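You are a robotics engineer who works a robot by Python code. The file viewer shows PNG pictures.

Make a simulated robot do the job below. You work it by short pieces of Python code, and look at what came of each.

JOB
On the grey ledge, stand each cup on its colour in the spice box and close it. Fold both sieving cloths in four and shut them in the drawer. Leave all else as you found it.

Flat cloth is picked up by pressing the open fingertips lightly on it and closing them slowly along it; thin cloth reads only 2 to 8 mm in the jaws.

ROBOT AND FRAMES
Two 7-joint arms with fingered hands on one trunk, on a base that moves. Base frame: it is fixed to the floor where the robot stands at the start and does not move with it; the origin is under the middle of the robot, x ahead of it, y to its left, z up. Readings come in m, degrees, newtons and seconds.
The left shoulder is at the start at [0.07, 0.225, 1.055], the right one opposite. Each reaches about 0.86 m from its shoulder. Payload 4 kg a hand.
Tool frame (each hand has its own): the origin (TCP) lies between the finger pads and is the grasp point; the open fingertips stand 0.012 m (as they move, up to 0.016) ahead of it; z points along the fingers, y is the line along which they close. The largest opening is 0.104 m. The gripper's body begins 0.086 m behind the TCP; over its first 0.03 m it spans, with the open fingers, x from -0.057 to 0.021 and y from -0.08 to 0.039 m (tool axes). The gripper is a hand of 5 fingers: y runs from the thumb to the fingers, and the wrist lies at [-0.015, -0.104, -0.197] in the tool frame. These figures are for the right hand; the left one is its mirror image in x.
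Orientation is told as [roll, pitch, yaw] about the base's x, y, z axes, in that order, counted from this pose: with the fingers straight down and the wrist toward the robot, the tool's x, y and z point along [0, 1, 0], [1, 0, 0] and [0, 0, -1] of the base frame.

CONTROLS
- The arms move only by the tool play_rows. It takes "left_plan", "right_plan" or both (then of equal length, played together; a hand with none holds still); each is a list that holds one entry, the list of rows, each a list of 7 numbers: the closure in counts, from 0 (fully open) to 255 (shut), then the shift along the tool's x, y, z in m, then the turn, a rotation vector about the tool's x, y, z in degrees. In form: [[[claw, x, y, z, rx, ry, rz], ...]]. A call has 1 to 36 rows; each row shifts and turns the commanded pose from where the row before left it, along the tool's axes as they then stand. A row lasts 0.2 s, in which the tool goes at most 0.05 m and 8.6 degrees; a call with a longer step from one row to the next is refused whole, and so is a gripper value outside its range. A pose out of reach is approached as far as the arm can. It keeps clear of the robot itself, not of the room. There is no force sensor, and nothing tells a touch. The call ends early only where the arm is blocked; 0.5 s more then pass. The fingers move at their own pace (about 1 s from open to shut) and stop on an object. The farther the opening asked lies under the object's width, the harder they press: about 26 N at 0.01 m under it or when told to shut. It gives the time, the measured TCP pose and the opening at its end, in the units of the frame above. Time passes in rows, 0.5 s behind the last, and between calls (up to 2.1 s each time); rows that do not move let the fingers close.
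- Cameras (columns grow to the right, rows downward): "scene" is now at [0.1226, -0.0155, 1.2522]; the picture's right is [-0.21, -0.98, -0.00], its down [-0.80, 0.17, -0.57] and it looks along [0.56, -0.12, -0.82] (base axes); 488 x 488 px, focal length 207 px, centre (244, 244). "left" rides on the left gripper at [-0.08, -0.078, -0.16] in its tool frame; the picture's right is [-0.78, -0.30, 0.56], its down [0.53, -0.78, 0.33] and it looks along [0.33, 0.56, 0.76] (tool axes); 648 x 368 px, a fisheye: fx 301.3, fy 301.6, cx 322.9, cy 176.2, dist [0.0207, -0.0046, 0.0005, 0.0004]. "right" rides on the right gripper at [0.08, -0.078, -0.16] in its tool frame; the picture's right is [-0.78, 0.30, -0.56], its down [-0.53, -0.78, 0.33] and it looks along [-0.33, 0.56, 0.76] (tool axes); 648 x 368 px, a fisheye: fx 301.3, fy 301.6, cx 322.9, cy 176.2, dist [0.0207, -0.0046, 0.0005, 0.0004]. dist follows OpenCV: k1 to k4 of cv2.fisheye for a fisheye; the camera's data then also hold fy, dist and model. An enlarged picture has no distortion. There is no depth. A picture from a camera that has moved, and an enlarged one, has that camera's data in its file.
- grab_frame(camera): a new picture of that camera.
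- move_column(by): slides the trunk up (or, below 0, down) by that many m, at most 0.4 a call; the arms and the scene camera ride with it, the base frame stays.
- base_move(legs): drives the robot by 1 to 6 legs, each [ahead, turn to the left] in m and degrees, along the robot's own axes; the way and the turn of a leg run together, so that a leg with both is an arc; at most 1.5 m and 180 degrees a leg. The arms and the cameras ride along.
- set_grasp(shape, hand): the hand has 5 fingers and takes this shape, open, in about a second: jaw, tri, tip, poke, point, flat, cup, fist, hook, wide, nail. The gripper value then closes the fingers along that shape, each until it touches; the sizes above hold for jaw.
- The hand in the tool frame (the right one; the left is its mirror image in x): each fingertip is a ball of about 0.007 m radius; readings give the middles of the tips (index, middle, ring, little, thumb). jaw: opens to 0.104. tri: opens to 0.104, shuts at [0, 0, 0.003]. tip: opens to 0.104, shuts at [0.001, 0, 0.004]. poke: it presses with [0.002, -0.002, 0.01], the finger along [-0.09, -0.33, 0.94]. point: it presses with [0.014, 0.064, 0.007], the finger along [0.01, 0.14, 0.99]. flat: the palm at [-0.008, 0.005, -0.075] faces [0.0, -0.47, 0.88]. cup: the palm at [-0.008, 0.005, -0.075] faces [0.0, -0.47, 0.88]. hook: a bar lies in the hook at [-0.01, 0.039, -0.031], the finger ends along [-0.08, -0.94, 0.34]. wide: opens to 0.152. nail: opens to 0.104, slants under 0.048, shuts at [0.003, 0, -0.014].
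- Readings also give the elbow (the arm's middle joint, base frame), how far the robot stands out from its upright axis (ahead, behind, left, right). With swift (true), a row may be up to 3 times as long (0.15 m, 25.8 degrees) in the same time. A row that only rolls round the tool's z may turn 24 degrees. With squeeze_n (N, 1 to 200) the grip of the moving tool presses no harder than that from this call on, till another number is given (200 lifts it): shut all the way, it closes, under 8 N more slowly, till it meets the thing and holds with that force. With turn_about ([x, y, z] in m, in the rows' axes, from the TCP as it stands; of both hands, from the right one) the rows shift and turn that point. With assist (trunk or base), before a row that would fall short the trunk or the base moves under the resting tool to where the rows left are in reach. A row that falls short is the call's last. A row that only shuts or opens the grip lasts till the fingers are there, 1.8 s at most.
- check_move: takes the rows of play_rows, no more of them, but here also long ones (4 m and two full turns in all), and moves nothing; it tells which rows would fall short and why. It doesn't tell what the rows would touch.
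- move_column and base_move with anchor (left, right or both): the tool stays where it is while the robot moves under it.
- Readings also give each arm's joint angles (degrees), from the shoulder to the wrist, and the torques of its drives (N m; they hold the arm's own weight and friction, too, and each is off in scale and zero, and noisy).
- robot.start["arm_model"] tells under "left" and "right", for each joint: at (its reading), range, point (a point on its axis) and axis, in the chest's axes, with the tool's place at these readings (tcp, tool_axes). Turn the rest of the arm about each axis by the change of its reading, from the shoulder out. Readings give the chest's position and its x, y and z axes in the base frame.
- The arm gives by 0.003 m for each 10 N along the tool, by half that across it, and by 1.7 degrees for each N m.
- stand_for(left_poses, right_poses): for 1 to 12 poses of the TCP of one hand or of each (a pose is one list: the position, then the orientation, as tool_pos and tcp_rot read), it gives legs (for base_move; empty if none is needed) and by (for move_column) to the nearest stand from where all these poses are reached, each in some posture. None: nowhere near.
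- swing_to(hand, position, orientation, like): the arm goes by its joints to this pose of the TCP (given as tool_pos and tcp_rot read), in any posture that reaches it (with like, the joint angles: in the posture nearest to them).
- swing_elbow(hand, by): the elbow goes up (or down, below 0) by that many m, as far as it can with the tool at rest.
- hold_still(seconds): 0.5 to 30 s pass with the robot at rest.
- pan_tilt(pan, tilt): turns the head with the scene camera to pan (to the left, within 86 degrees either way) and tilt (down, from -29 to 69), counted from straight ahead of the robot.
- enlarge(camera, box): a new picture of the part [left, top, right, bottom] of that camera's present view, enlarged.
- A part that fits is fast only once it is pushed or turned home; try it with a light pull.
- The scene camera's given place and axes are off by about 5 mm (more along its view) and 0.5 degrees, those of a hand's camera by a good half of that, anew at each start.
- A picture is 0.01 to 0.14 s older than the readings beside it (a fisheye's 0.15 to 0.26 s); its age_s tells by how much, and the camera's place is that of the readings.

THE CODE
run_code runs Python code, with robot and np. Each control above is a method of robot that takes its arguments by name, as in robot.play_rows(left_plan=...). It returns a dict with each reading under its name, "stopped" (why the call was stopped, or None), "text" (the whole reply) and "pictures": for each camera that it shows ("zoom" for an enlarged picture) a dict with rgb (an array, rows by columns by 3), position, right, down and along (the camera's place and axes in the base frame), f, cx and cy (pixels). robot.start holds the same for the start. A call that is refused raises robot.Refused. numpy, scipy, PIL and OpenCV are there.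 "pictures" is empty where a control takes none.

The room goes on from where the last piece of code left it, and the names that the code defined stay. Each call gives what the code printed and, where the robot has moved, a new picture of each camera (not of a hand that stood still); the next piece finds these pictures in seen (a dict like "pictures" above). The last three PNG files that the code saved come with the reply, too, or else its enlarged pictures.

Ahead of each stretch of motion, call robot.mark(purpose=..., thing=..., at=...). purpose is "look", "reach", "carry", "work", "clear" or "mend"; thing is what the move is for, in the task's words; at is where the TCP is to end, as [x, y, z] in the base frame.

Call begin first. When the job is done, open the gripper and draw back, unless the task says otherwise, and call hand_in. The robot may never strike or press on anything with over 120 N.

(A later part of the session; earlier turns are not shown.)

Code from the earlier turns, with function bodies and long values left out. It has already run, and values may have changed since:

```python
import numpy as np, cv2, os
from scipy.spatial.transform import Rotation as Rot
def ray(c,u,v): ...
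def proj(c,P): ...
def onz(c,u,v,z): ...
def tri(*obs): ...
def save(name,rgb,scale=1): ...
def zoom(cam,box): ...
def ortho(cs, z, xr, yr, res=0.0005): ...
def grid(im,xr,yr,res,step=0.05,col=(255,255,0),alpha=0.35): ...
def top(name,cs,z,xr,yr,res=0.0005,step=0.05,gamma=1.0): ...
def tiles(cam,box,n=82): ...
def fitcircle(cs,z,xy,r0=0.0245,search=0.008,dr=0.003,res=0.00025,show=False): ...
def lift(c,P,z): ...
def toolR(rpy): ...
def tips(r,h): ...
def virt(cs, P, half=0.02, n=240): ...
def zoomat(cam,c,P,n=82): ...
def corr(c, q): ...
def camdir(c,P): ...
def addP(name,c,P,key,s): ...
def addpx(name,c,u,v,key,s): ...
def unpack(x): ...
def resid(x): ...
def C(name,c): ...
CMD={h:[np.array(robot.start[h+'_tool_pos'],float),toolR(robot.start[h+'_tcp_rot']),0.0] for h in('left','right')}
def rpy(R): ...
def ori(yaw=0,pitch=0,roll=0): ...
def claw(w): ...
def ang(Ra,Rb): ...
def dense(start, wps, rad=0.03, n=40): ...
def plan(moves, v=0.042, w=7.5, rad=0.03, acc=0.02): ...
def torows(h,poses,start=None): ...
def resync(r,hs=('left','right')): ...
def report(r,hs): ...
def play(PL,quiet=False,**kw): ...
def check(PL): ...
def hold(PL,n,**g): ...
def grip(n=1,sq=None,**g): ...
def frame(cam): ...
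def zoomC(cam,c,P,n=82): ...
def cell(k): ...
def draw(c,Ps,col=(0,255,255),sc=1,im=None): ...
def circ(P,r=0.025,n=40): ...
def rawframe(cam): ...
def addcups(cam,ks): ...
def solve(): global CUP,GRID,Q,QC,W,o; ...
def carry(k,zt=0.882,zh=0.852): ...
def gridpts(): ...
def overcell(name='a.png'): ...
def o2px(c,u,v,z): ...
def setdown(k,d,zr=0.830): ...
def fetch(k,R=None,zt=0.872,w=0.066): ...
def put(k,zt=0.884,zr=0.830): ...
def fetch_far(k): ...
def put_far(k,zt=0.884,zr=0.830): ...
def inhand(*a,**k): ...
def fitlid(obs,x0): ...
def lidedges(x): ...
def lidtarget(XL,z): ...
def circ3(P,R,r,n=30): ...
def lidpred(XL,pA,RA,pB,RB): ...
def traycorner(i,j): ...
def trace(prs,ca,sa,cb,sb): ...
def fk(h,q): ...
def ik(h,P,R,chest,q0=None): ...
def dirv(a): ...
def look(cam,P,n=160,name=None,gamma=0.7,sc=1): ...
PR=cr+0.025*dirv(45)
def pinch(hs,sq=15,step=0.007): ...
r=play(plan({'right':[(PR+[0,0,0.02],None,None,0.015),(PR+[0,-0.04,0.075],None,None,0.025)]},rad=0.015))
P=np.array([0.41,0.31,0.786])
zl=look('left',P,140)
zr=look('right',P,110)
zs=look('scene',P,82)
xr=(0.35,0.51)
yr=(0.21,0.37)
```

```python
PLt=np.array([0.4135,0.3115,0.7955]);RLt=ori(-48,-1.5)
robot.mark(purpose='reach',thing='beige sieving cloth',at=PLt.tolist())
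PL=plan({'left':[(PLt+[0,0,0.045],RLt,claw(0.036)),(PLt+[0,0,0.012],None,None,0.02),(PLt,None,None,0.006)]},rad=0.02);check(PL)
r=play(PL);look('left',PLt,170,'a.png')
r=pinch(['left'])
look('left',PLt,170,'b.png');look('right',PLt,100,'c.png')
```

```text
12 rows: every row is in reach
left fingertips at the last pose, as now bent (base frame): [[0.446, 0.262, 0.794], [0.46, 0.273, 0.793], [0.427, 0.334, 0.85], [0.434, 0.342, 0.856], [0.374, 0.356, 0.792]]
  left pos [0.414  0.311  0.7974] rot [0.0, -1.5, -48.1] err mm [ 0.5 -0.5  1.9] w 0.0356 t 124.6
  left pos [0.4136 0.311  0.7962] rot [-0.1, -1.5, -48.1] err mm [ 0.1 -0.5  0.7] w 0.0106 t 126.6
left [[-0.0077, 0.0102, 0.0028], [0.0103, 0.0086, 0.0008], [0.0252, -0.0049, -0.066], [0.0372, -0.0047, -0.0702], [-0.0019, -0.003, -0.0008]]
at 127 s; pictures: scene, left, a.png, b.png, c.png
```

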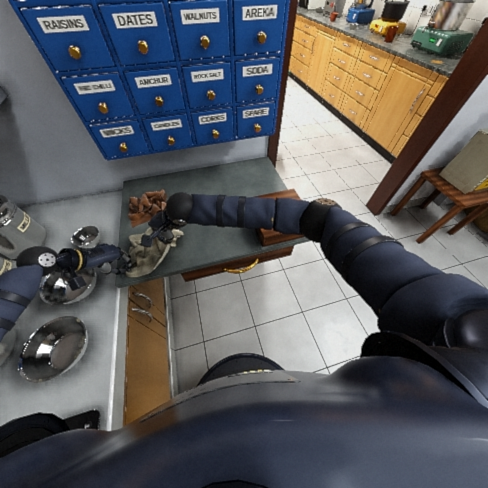

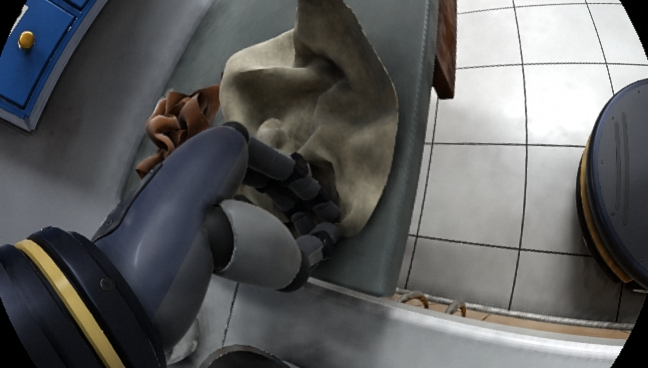

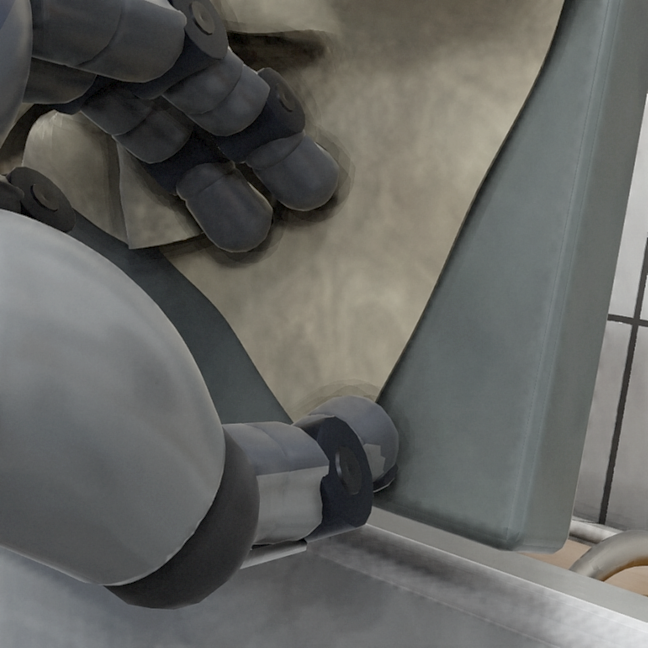

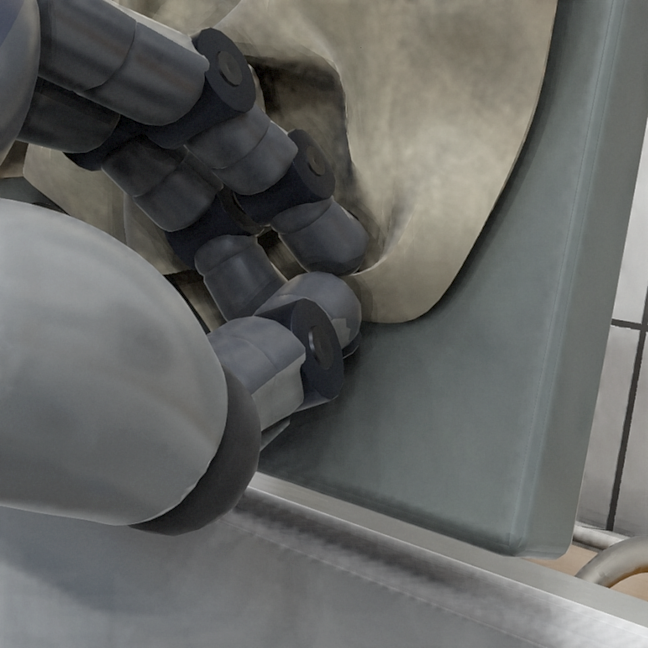

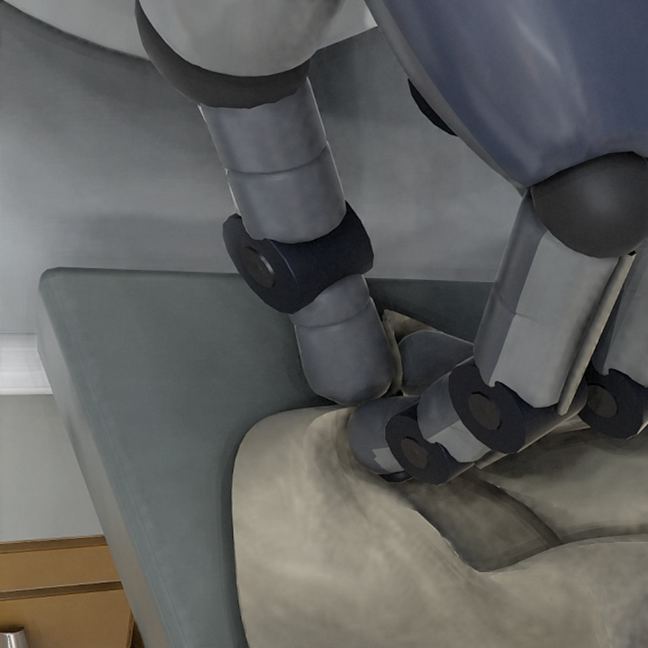

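```python
LA=4.1;U=dirv(LA);Vv=dirv(LA+90)
def two(c,s,z):
    c=np.array([c[0],c[1],0.]);return c+Vv*s/2+[0,0,z],c-Vv*s/2+[0,0,z]
def oriL(p=0,y=45): return Rot.from_rotvec(Vv*np.radians(p)).as_matrix()@ori(LA-y,-1.5)
def oriR(p=0,y=45): return Rot.from_rotvec(Vv*np.radians(p)).as_matrix()@ori(LA+y,-1.5)
l1,r1=two((0.425,0.20),0.20,0.90);l1[2]=0.87
l2,r2=two((0.42,0.08),0.205,1.02)
robot.mark(purpose='work',thing='beige sieving cloth',at=r2.tolist())
pl,pr=CMD['left'][0],CMD['right'][0]
PL=plan({'left':[(pl+[0,0,0.02],None,None,0.015),(l1,oriL(0),None,0.03),(l2,oriL(-12),None,0.03)],'right':[(pr+[0,-0.005,0.005],None,None,0.015),(r1,oriR(0),None,0.03),(r2,oriR(-12),None,0.03)]},rad=0.03);check(PL)
r=play(PL);print(r['left_fingertips'],r['right_fingertips'])
look('scene',[0.43,0.08,0.92],150,'a.png',sc=2)
```

```text
11 rows: every row is in reach
left fingertips at the last pose, as now bent (base frame): [[0.416, 0.169, 1.018], [0.424, 0.184, 1.022], [0.41, 0.204, 1.087], [0.417, 0.213, 1.093], [0.409, 0.183, 1.02]]
right fingertips at the last pose, as now bent (base frame): [[0.428, -0.01, 1.017], [0.44, -0.022, 1.021], [0.428, -0.045, 1.087], [0.435, -0.054, 1.092], [0.427, -0.023, 1.02]]
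  left pos [0.4131 0.1822 1.0196] rot [8.6, -10.0, -41.7] err mm [ 0.4 -0.  -0.4] w 0.002 t 129.5
  right pos [ 0.4267 -0.0227  1.0197] rot [-8.7, -9.9, 49.8] err mm [-0.6 -0.5 -0.3] w 0.0053 t 129.5
[[-0.0096, 0.0098, 0.0054], [0.0075, 0.0049, 0.0018], [0.0252, -0.0049, -0.066], [0.0372, -0.0047, -0.0702], [-0.0037, -0.0022, 0.0008]] [[0.0085, 0.0083, 0.0031], [-0.0077, 0.0079, 0.0034], [-0.0245, -0.0048, -0.0662], [-0.0368, -0.0056, -0.0701], [0.0011, 0.0002, -0.0004]]
at 130 s; pictures: scene, right, left, a.png
```

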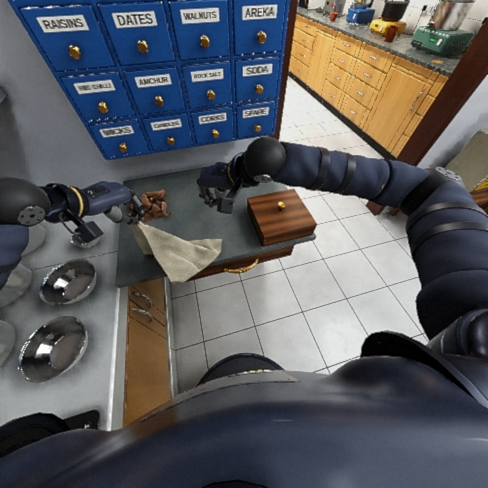

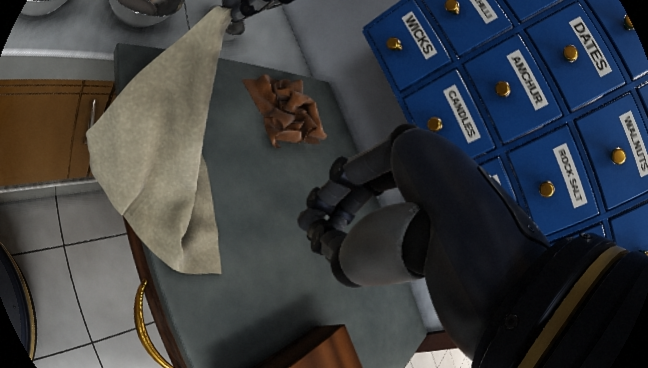

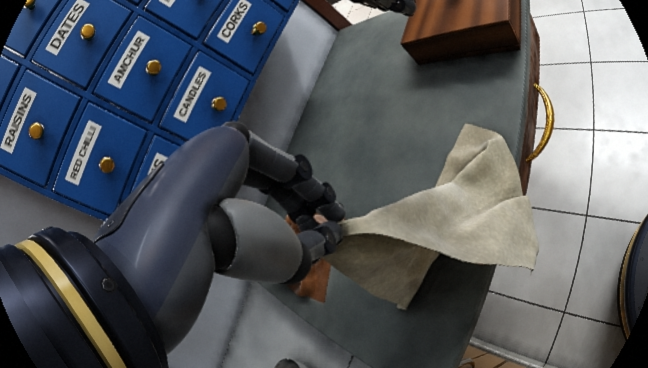

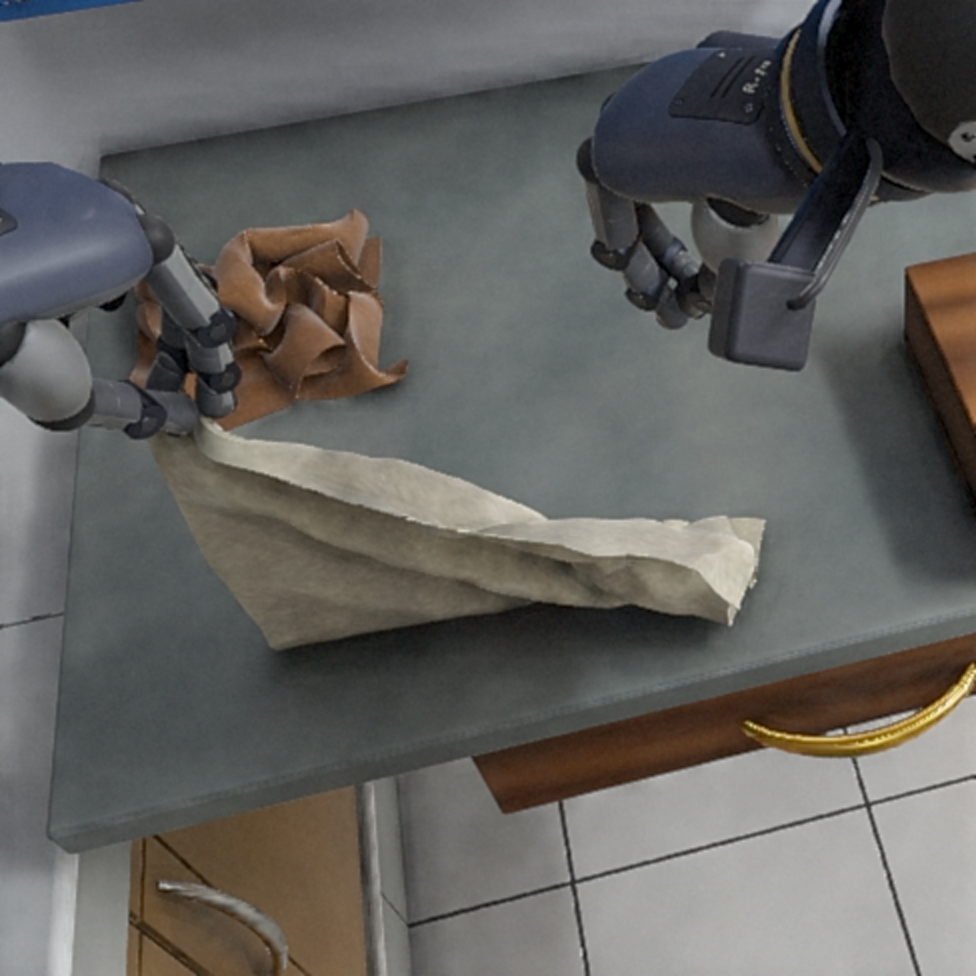

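```python
Sx=frame('scene');Lx=frame('left');Rx=frame('right')
za=look('scene',[0.43,0.1,0.9],130,'a.png',sc=2)
zb=C('right',zoom('right',[40,0,340,300]));save('b.png',zb['rgb'],1.5)
zl=C('left',zoom('left',[290,90,570,368]));save('c.png',zl['rgb'],1.5)
```

```text
at 132 s; pictures: a.png, b.png, c.png
```

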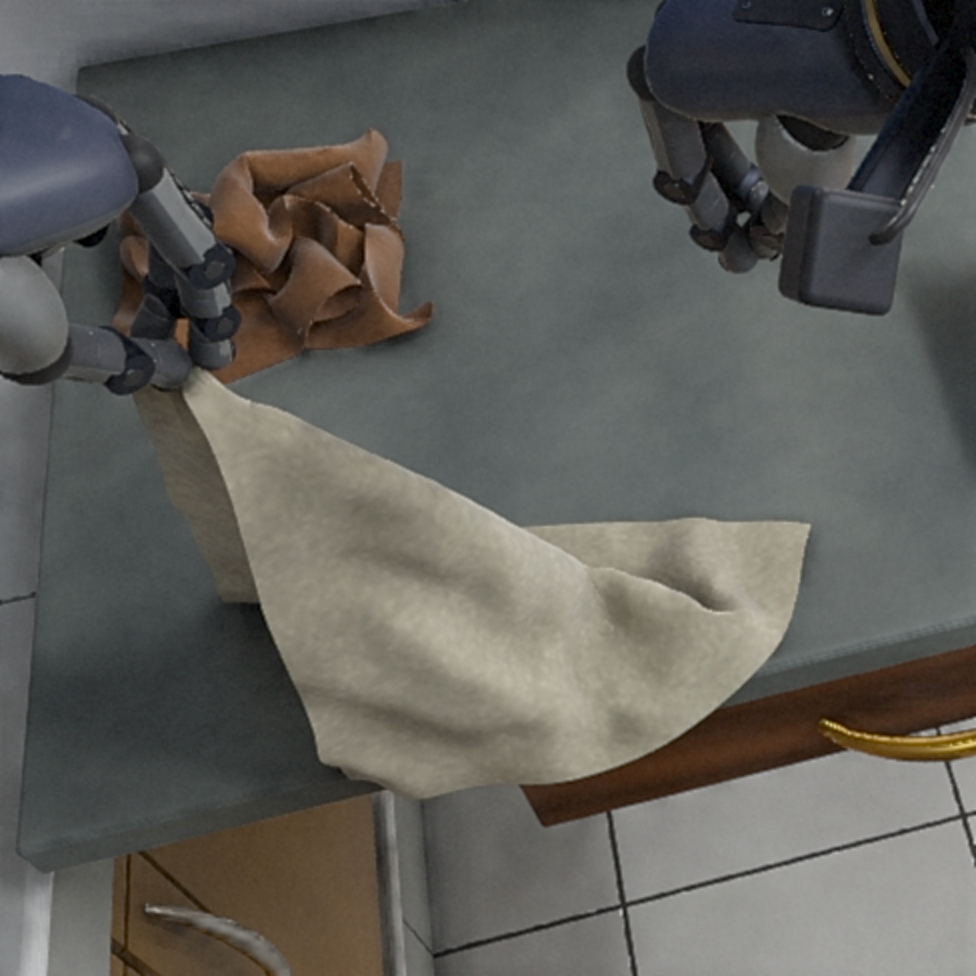

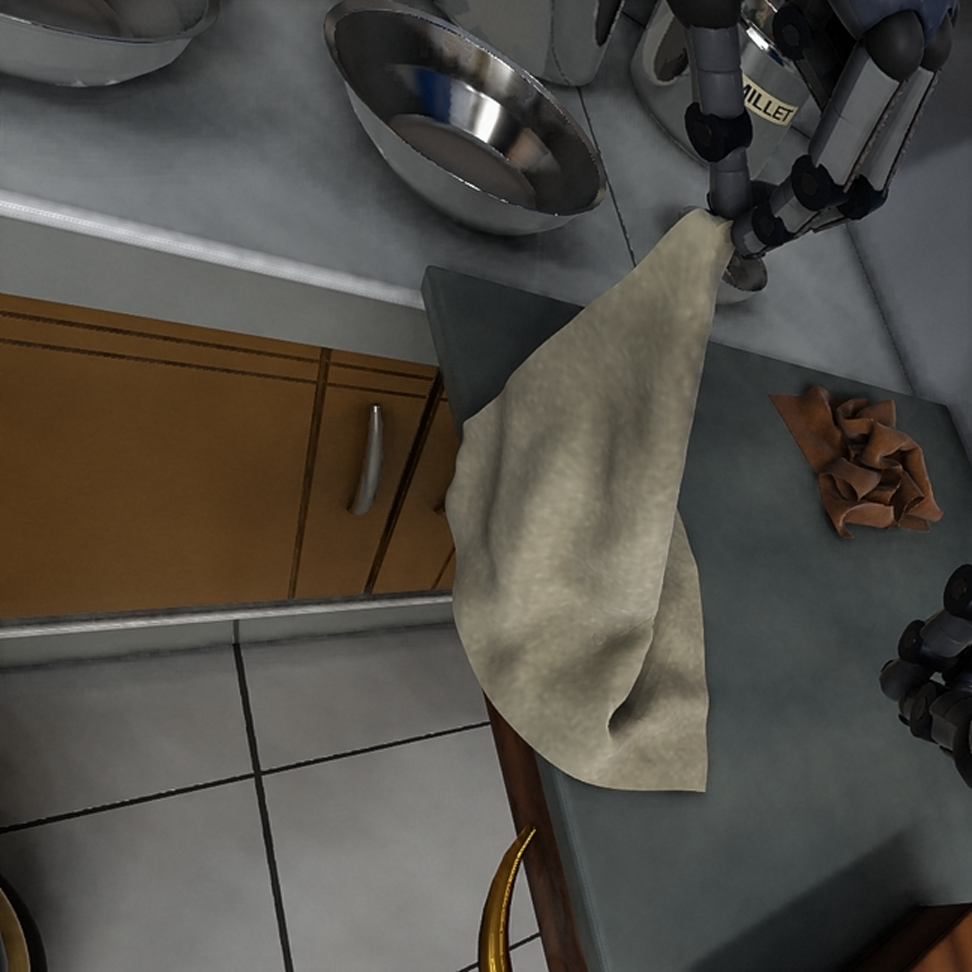

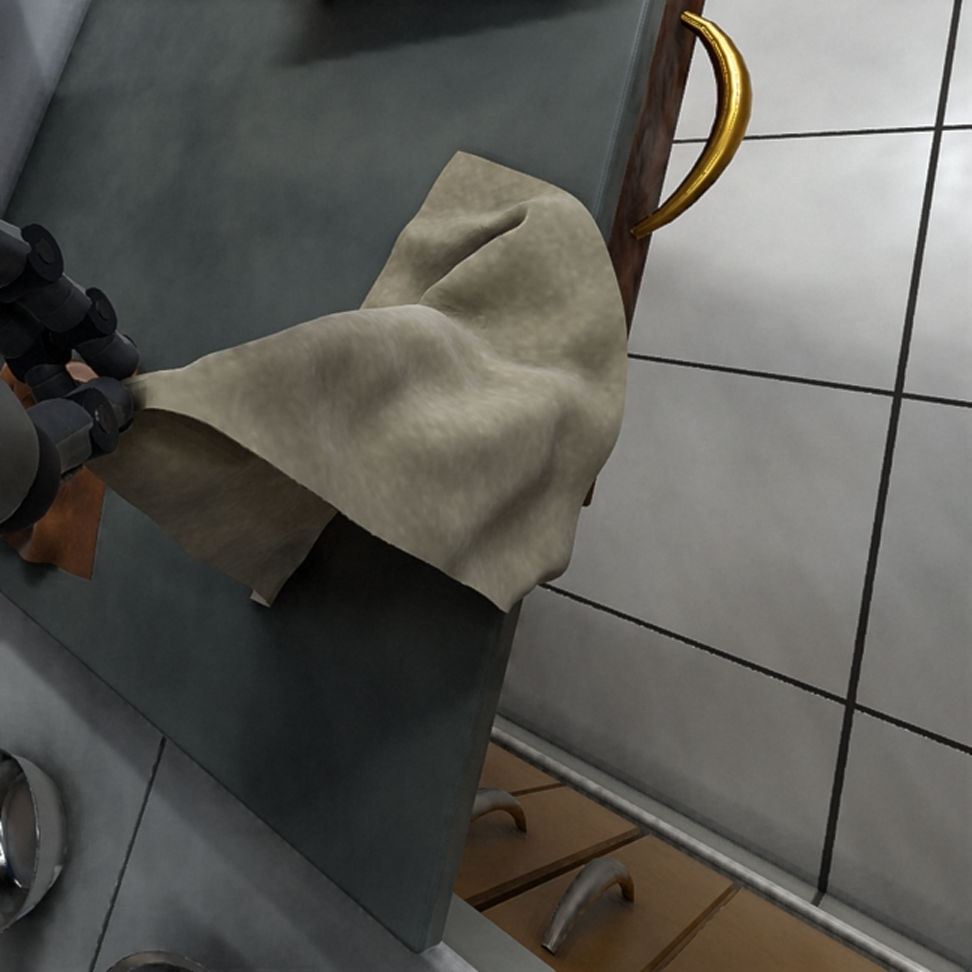

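```python
def axes(z,y):
    z=np.array(z,float);z/=np.linalg.norm(z);y=np.array(y,float);y-=z*(y@z);y/=np.linalg.norm(y);return np.array([np.cross(y,z),y,z]).T
RA=ori(-5,-25)
RB=axes([0.35,0.75,-0.55],[0.9,-0.4,0])
print(rpy(RB))
robot.mark(purpose='mend',thing='beige sieving cloth',at=[0.48,0.15,1.19])
PL=plan({'left':[([0.44,0.17,1.10],ori(-25,-18),None,0.025),([0.48,0.15,1.19],RA,None,0.025)],'right':[([0.425,-0.04,1.0],axes([0.25,0.4,-0.9],[0.9,0.2,0]),claw(0.04)),([0.41,-0.04,0.96],RB,claw(0.06))]},rad=0.03,acc=0.01);check(PL)
r=play(PL);print(r['left_fingertips'],r['right_joint angles'],r['left_joint angles'])
```

```text
[ 56.3932  -0.4861 -24.6939]
23 rows: every row is in reach
left fingertips at the last pose, as now bent (base frame): [[0.49, 0.139, 1.19], [0.486, 0.157, 1.19], [0.45, 0.178, 1.248], [0.449, 0.19, 1.251], [0.478, 0.146, 1.188]]
right fingertips at the last pose, as now bent (base frame): [[0.419, -0.035, 0.966], [0.411, -0.043, 0.951], [0.377, -0.099, 0.976], [0.371, -0.108, 0.969], [0.413, -0.04, 0.96]]
  left pos [0.4804 0.1498 1.19  ] rot [0.0, -25.0, -4.9] err mm [ 0.4 -0.2  0. ] w 0.002 t 136.6
  right pos [ 0.41   -0.0401  0.9598] rot [56.4, -0.8, -24.5] err mm [ 0.  -0.1 -0.2] w 0.0587 t 136.6
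[[-0.0099, 0.0098, 0.0036], [0.0092, 0.0044, 0.0013], [0.0252, -0.0049, -0.066], [0.0372, -0.0047, -0.0702], [-0.0026, -0.0021, 0.0007]] [28.7, 39.5, -52.8, 128.0, 3.3, -60.1, 116.8] [65.7, 30.6, -34.1, 119.4, 31.1, -99.8, 41.7]
at 137 s; pictures: scene, right, left
```

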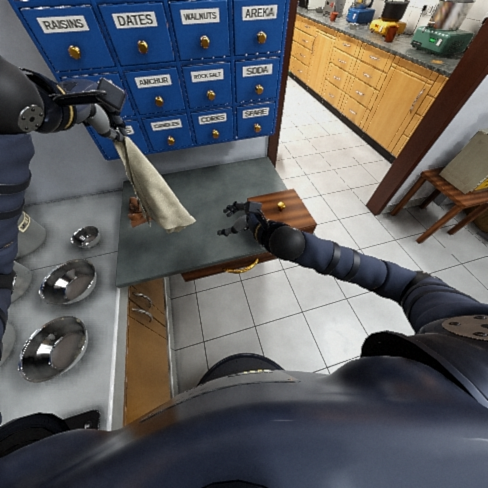

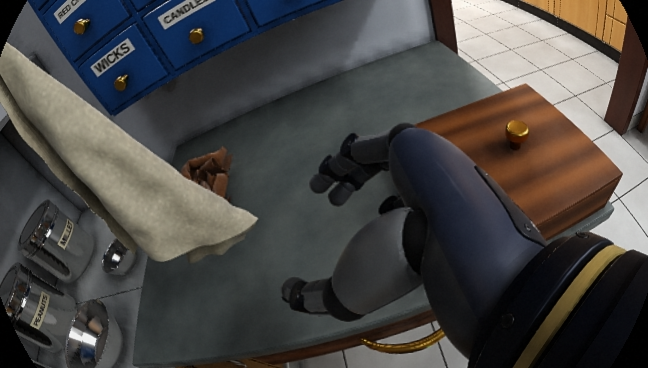

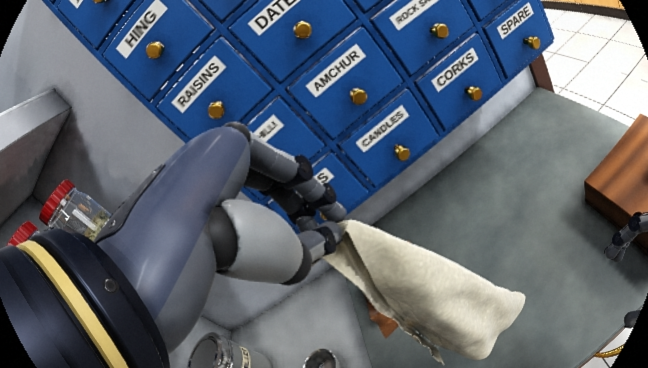

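```python
f1=frame('right')
zb=C('right',zoom('right',[0,30,290,320]));zl=C('left',zoom('left',[320,160,540,368]));za=C('scene',zoom('scene',[95,125,215,245]))
f2=frame('right');print(np.abs(f1['rgb'].astype(float)-f2['rgb']).mean())
save('a.png',255*(za['rgb']/255.)**0.8,2);save('b.png',255*(zb['rgb']/255.)**0.8,1.5);save('c.png',zl['rgb'],1.5)
```

```text
2.581344214081231
at 138 s; pictures: a.png, b.png, c.png
```

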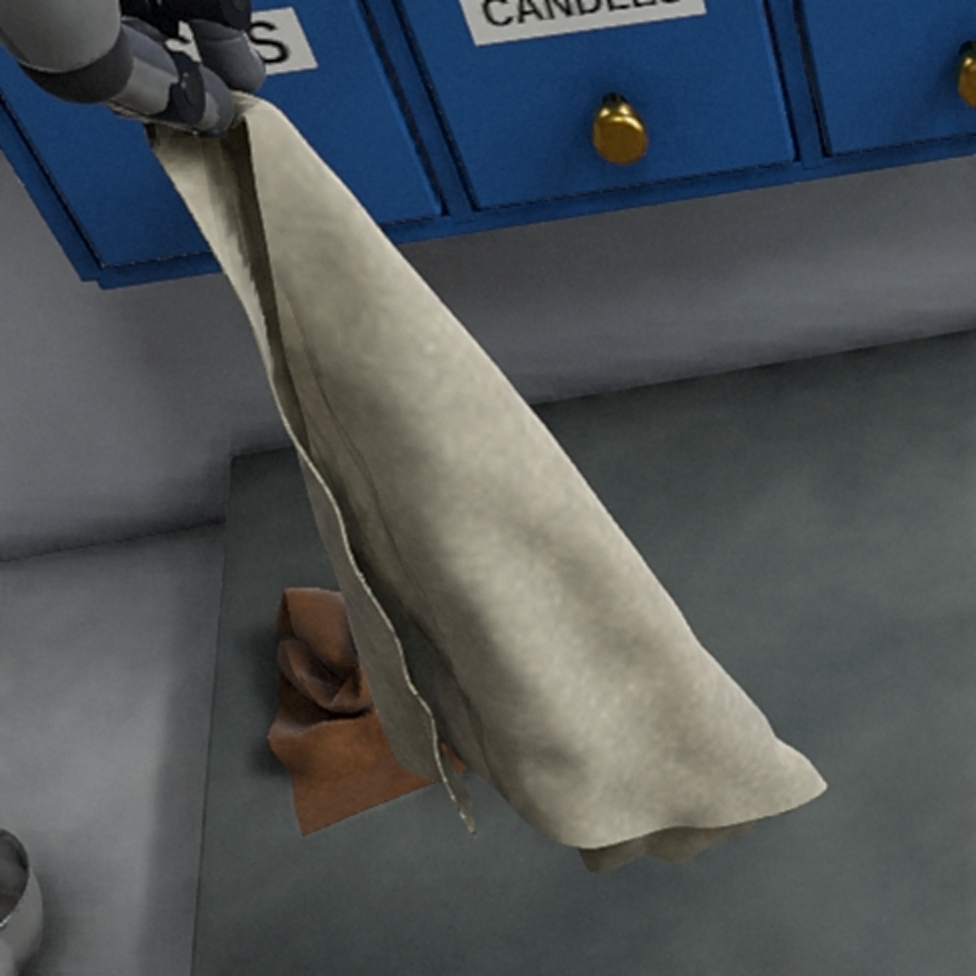

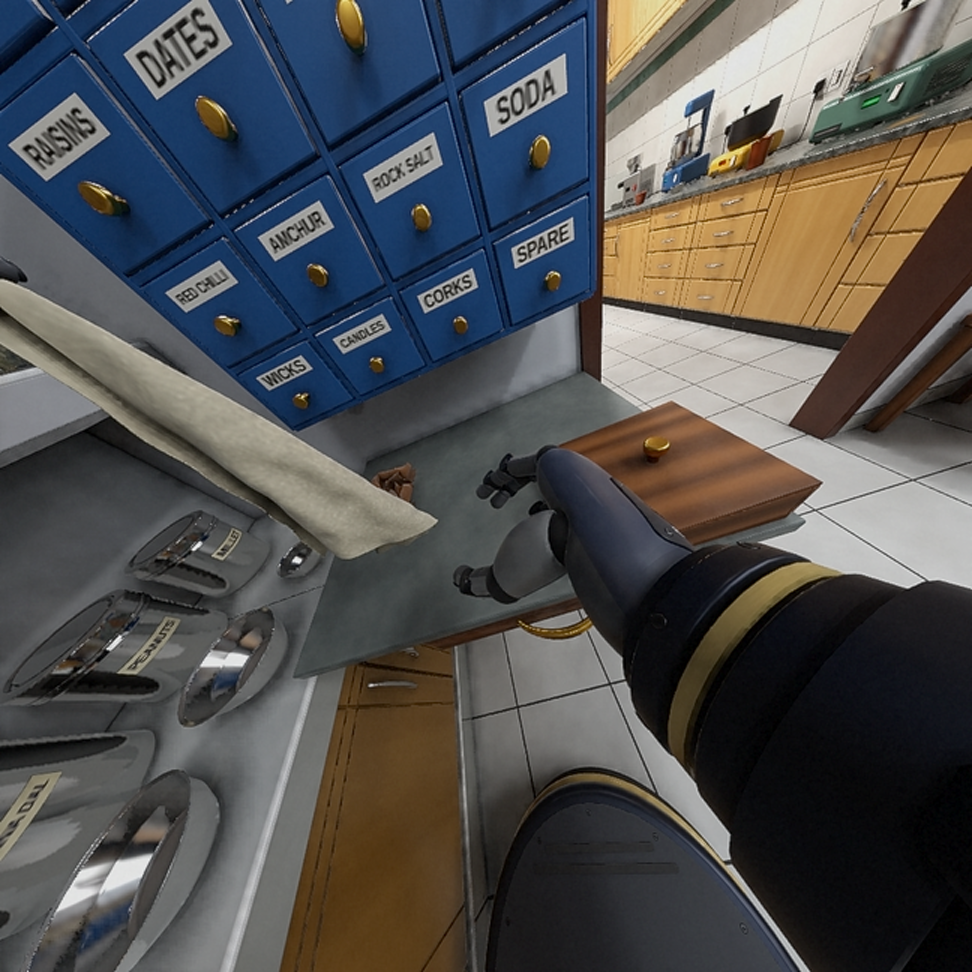

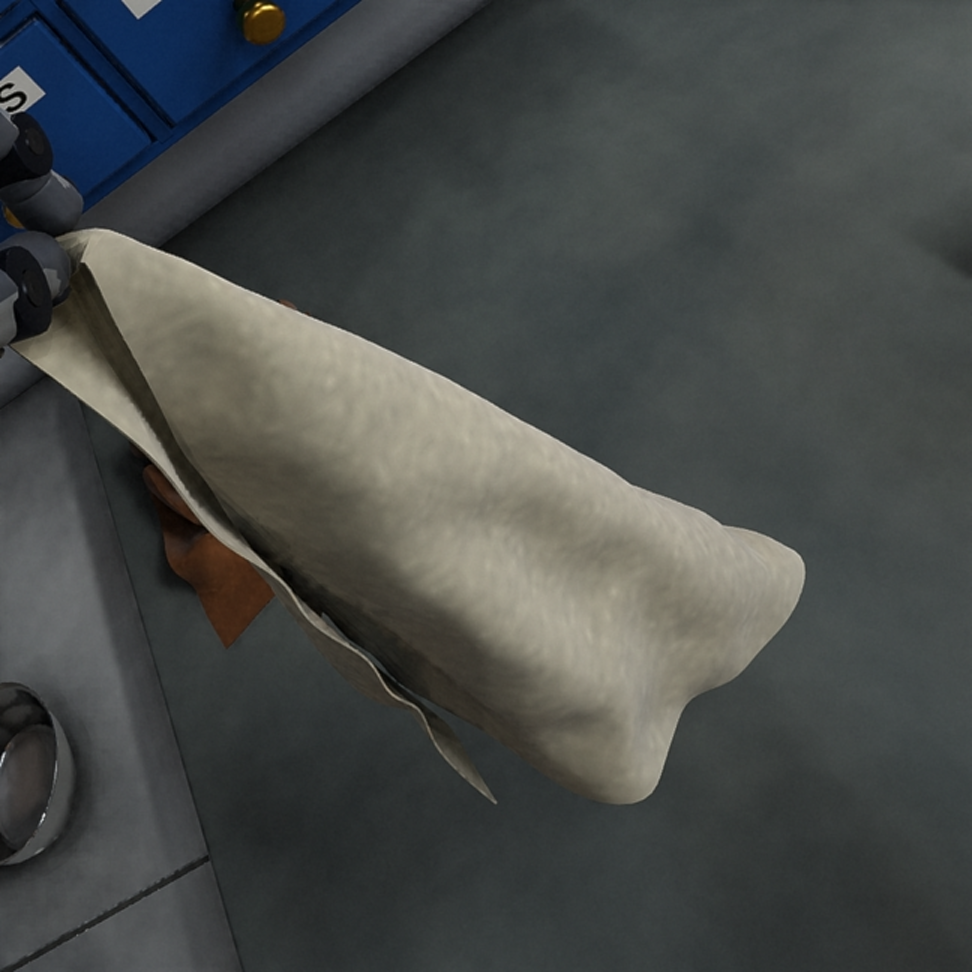

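```python
zb=C('right',zoom('right',[100,160,270,330]));save('b.png',255*(zb['rgb']/255.)**0.7,1.5)
zb2=C('right',zoom('right',[30,110,180,260]));save('c.png',255*(zb2['rgb']/255.)**0.7,1.5)
A_=CMD['left'][0]
for nm,(a,b) in dict(tip=((473,833),(496,802)),e1=((432,712),(417,708)),e2=((402,645),(372,657)),e3=((343,520),(258,566)),right=((826,787),(804,570)),near=((575,848),(635,803))).items():
    X,e=tri((za,a[0]/2,a[1]/2),(zl,b[0]/1.5,b[1]/1.5));print(nm,X,e,np.linalg.norm(X-A_),proj(zb,X)*1.5)
```

```text
tip [0.4514 0.1658 0.9379] [0.0003, 0.0003] 0.2542136078283609 [338.7353 485.9873]
e1 [0.4617 0.1624 0.9888] [0.0002, 0.0002] 0.20239993778520887 [167.8702 330.4396]
e2 [0.4664 0.1618 1.0155] [0.0003, 0.0003] 0.17547494408150222 [ 54.6995 237.9765]
e3 [0.4802 0.1674 1.0566] [0.0021, 0.0021] 0.13456561298037947 [-154.4108   54.5491]
right [0.4925 0.0473 0.8883] [0.0013, 0.0013] 0.31898269938651597 [917.4871 314.1346]
near [0.4401 0.1303 0.9344] [0.0008, 0.0008] 0.25944592305879255 [461.6223 500.944 ]
at 138 s; pictures: b.png, c.png
```

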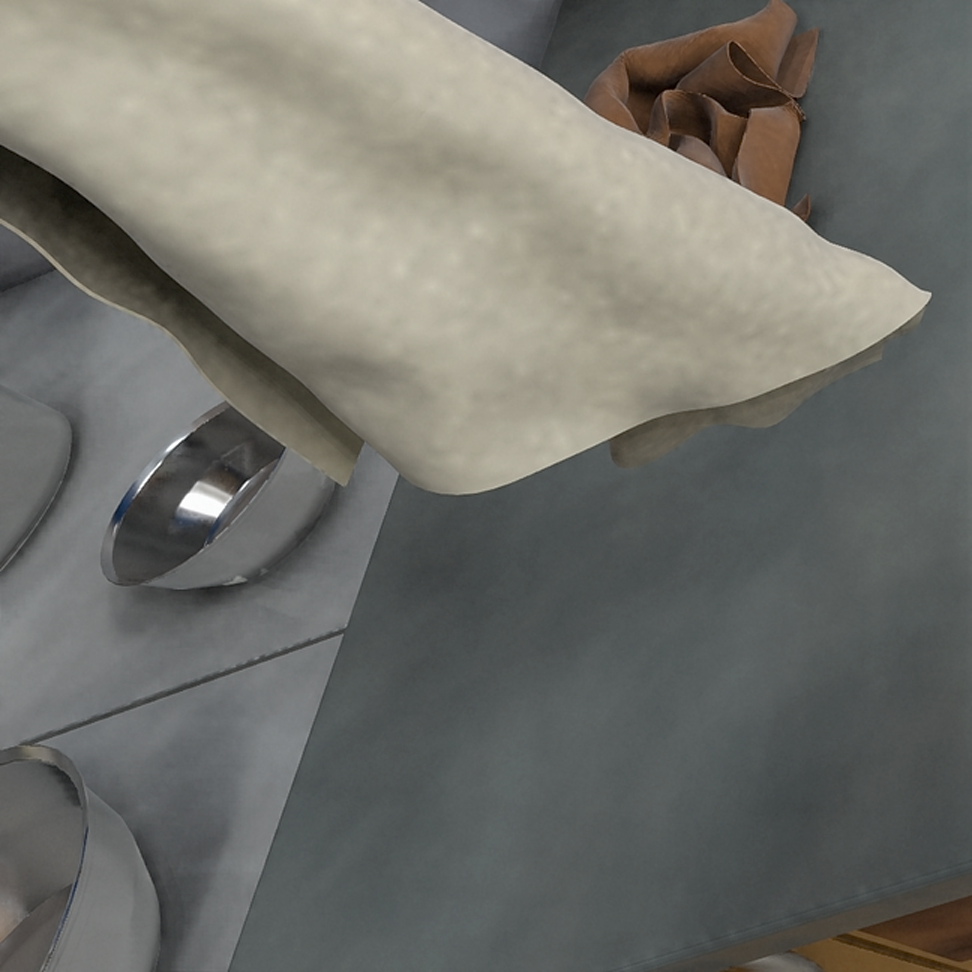

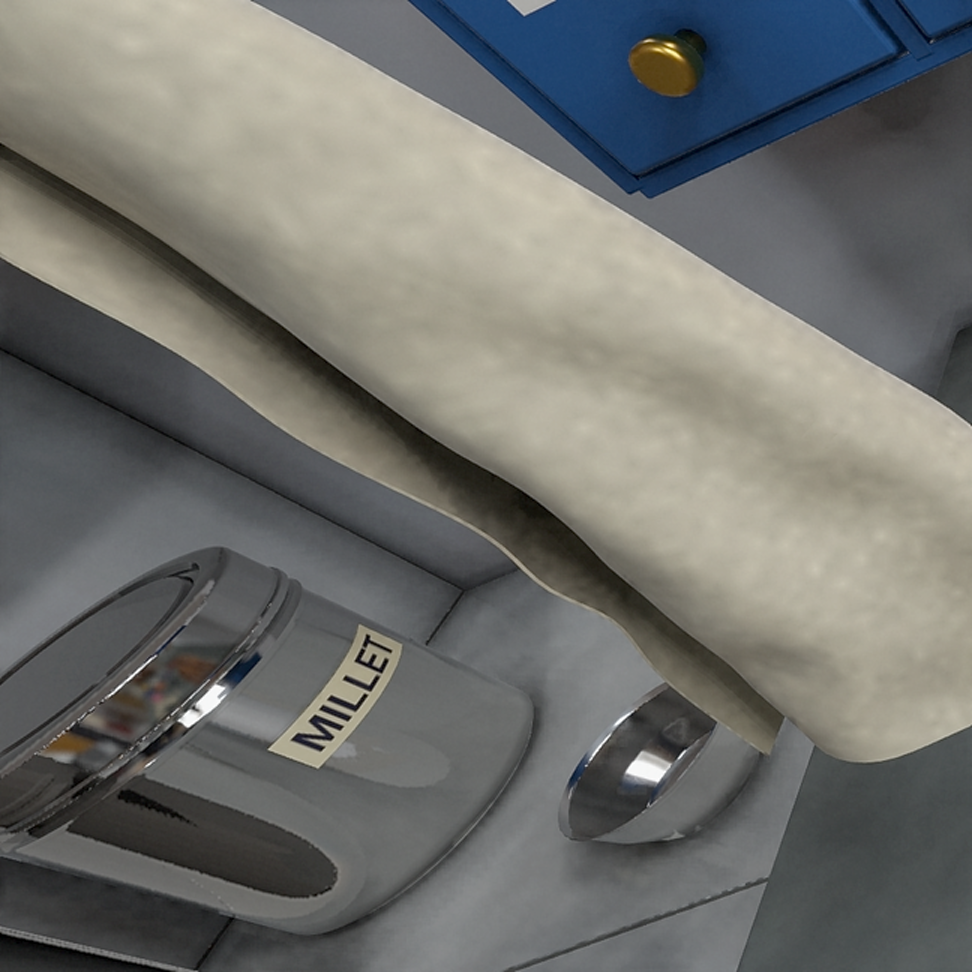

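```python
RA2=Rot.from_euler('z',35,degrees=True).as_matrix()@RA
def horiz(head,dip=8):
    d=dirv(head);return axes(d*np.cos(np.radians(dip))-[0,0,np.sin(np.radians(dip))],dirv(head-90))
RB=horiz(50)
robot.mark(purpose='mend',thing='beige sieving cloth',at=[0.46,0.15,0.955])
PL=plan({'left':[([0.48,0.15,1.19],RA2,None,0.025)],'right':[(np.array([0.447,0.146,0.955])-0.075*dirv(50),RB,claw(0.036),0.03)]},rad=0.03,acc=0.008,w=6);check(PL)
r=play(PL);print(r['left_fingertips'],r['right_joint angles'],r['left_joint angles'])
```

```text
12 rows: every row is in reach
left fingertips at the last pose, as now bent (base frame): [[0.494, 0.147, 1.191], [0.479, 0.16, 1.19], [0.439, 0.155, 1.248], [0.432, 0.165, 1.251], [0.48, 0.147, 1.188]]
right fingertips at the last pose, as now bent (base frame): [[0.431, 0.069, 0.963], [0.429, 0.067, 0.947], [0.356, 0.049, 0.938], [0.35, 0.043, 0.928], [0.373, 0.114, 0.955]]
  left pos [0.48   0.1501 1.1897] rot [-0.1, -25.1, 29.9] err mm [ 0.   0.1 -0.3] w 0.0017 t 140.5
  right pos [0.3984 0.0891 0.9552] rot [82.0, -0.2, -39.8] err mm [-0.4  0.6  0.2] w 0.0363 t 140.5
[[-0.0099, 0.0098, 0.0036], [0.0092, 0.0044, 0.0013], [0.0252, -0.0049, -0.066], [0.0372, -0.0047, -0.0702], [-0.0021, -0.0021, 0.001]] [12.0, 8.8, -58.0, 111.1, -51.6, -55.2, 146.1] [100.5, 30.0, -79.7, 110.6, 40.0, -115.0, 90.5]
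at 141 s; pictures: scene, right, left
```

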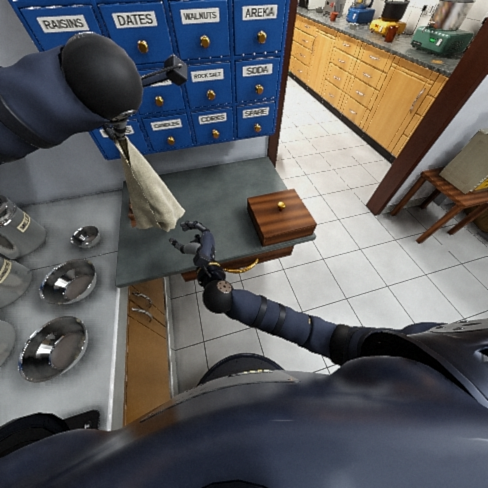

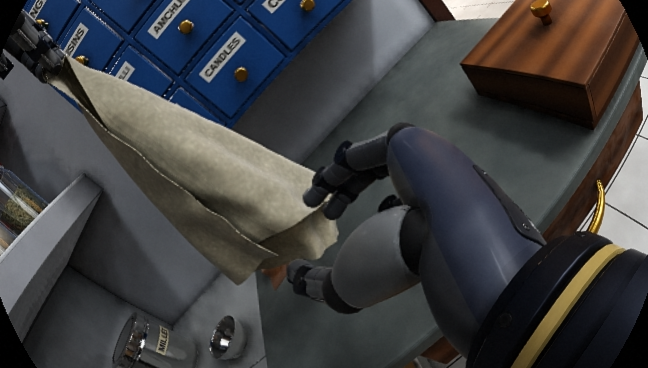

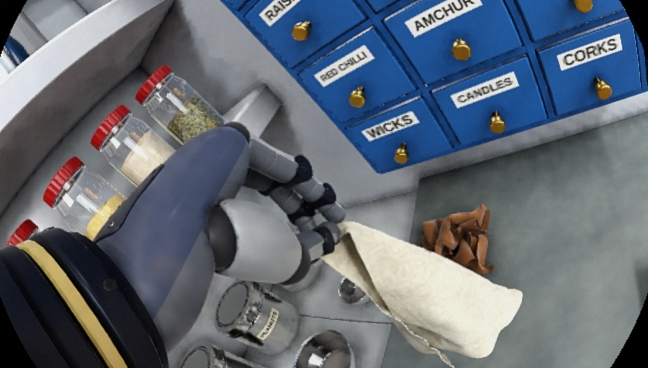

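```python
P=np.array([0.455,0.14,0.955])
za=look('scene',P,82,'a.png',sc=2);zb=look('right',P,170,'b.png',sc=1.5);zl=look('left',P,120,'c.png',gamma=0.9,sc=1.5)
```

```text
at 141 s; pictures: a.png, b.png, c.png
```

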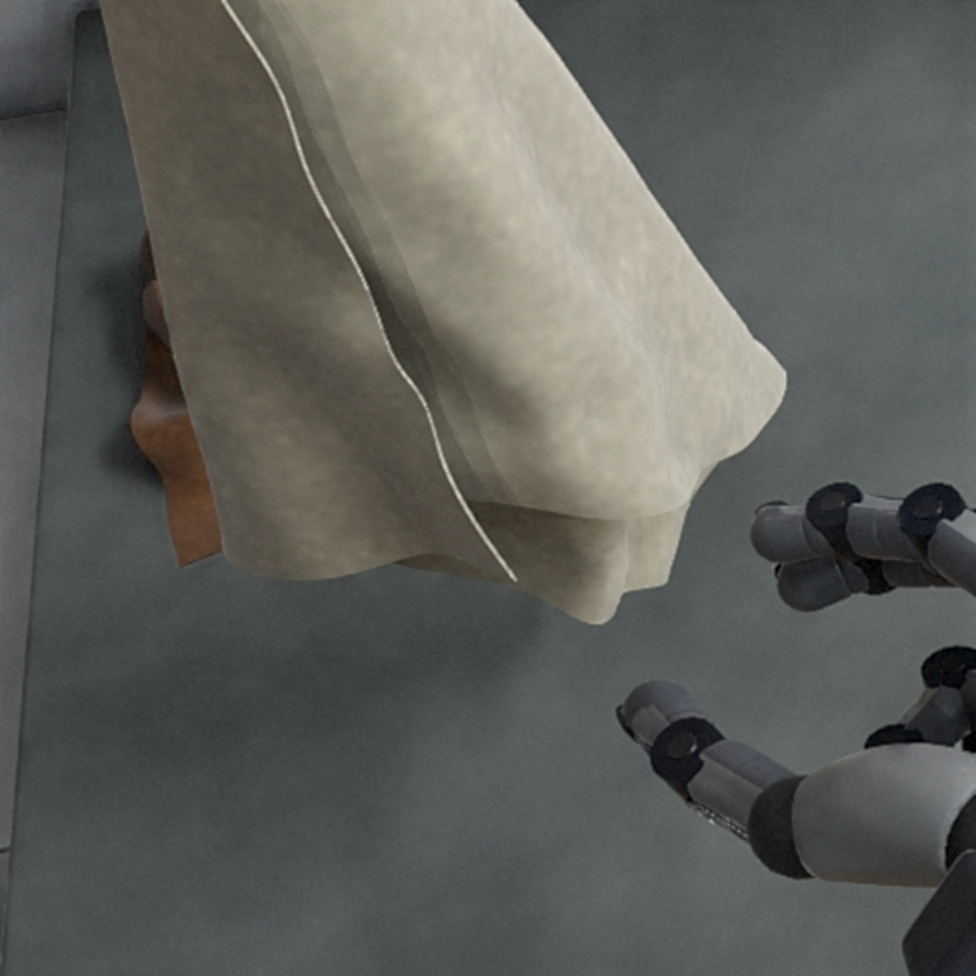

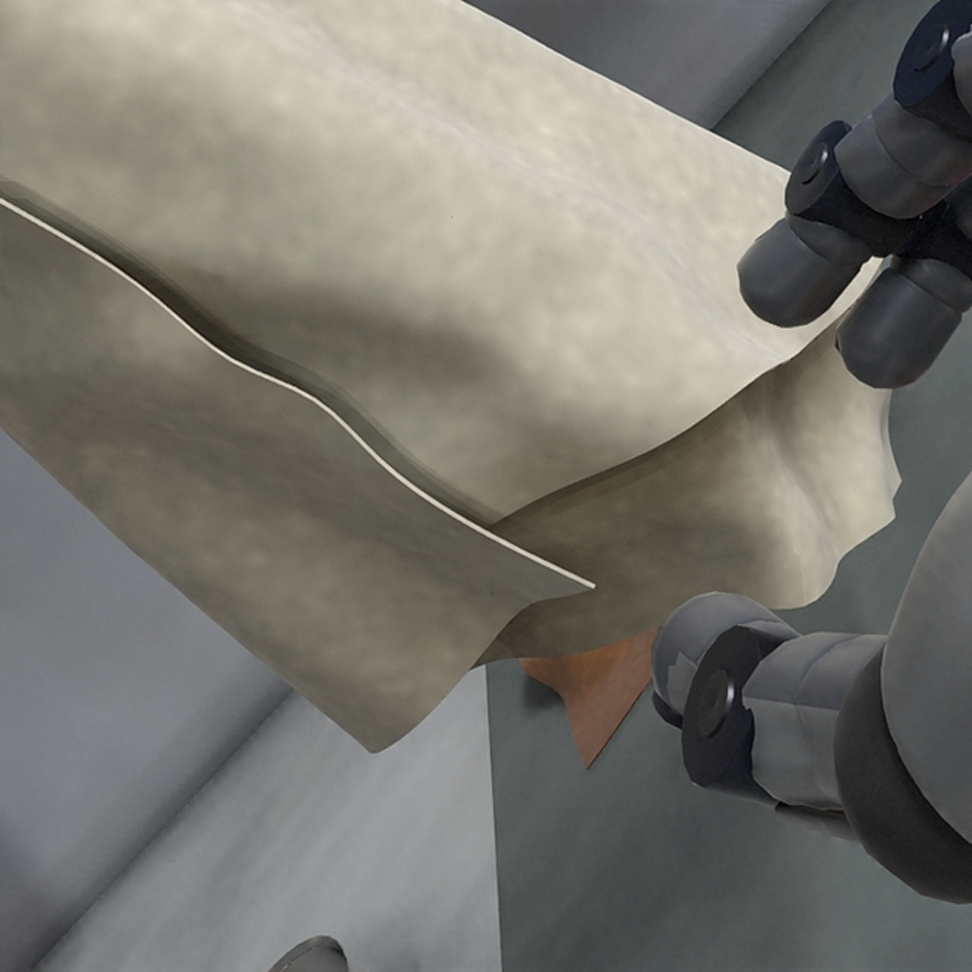

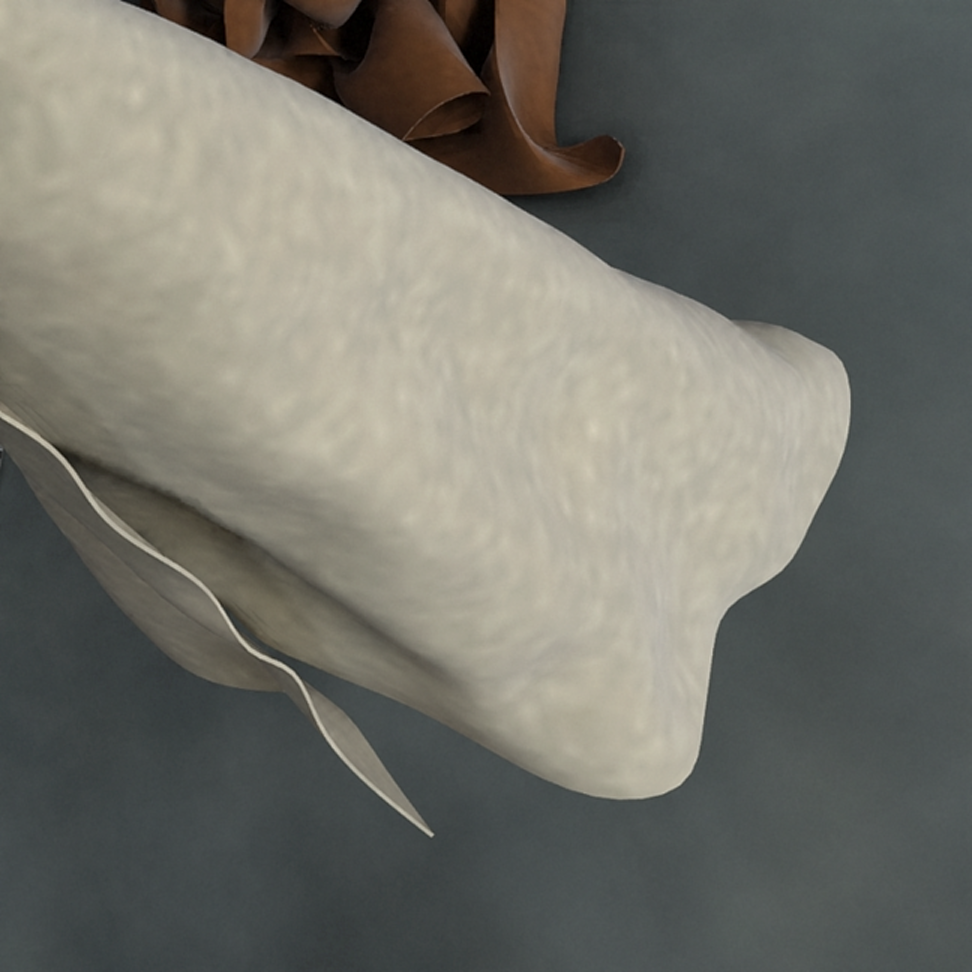

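```python
def t3(a=None,b=None,l=None):
    ob=[]
    if a: ob.append((za,a[0]/2,a[1]/2))
    if b: ob.append((zb,b[0]/1.5,b[1]/1.5))
    if l: ob.append((zl,l[0]/1.5,l[1]/1.5))
    X,e=tri(*ob);print(X,e);return X
Dt=t3((515,580),(594,586),(432,834))
De=t3((428,405),(315,398),(292,672))
Dm=t3((462,500),(430,495),(345,760))
Dl=t3((430,553),(525,606))
Dk=t3((240,568),(375,752),(225,686))
Bf=t3((610,518),(665,440),(625,798))
```

```text
[0.4449 0.1463 0.9352] [0.0007, 0.0009, 0.001]
[0.4543 0.1492 0.9892] [0.0014, 0.0011, 0.0009]
[0.4469 0.1492 0.9659] [0.0024, 0.0018, 0.0013]
[0.46   0.1678 0.9329] [0.0008, 0.0008]
[0.4574 0.2016 0.935 ] [0.0104, 0.0039, 0.0139]
[0.4581 0.1203 0.9379] [0.0026, 0.0039, 0.0064]
at 141 s; pictures: none, as the robot has not moved
```

```python
RB=horiz(53,6);PD=np.array([0.4520,0.1565,0.9515]);off=-0.005*dirv(-37)
robot.mark(purpose='reach',thing='beige sieving cloth',at=PD.tolist())
PL=plan({'right':[(PD+off-0.035*dirv(53),RB,claw(0.028),0.025),(PD+off,None,None,0.012)]},rad=0.015,acc=0.01);check(PL)
r=play(PL)
za=look('scene',PD,82,'a.png',sc=2);zb=look('right',PD,150,'b.png',sc=1.2);zl=look('left',PD,100,'c.png',gamma=0.9,sc=1.2)
```

```text
7 rows: every row is in reach
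right fingertips at the last pose, as now bent (base frame): [[0.47, 0.149, 0.96], [0.47, 0.147, 0.942], [0.408, 0.117, 0.933], [0.403, 0.112, 0.922], [0.429, 0.177, 0.951]]
  right pos [0.4482 0.1594 0.9519] rot [84.1, -0.3, -37.1] err mm [ 0.2 -0.1  0.4] w 0.0277 t 143.0
at 144 s; pictures: scene, right, a.png, b.png, c.png
```

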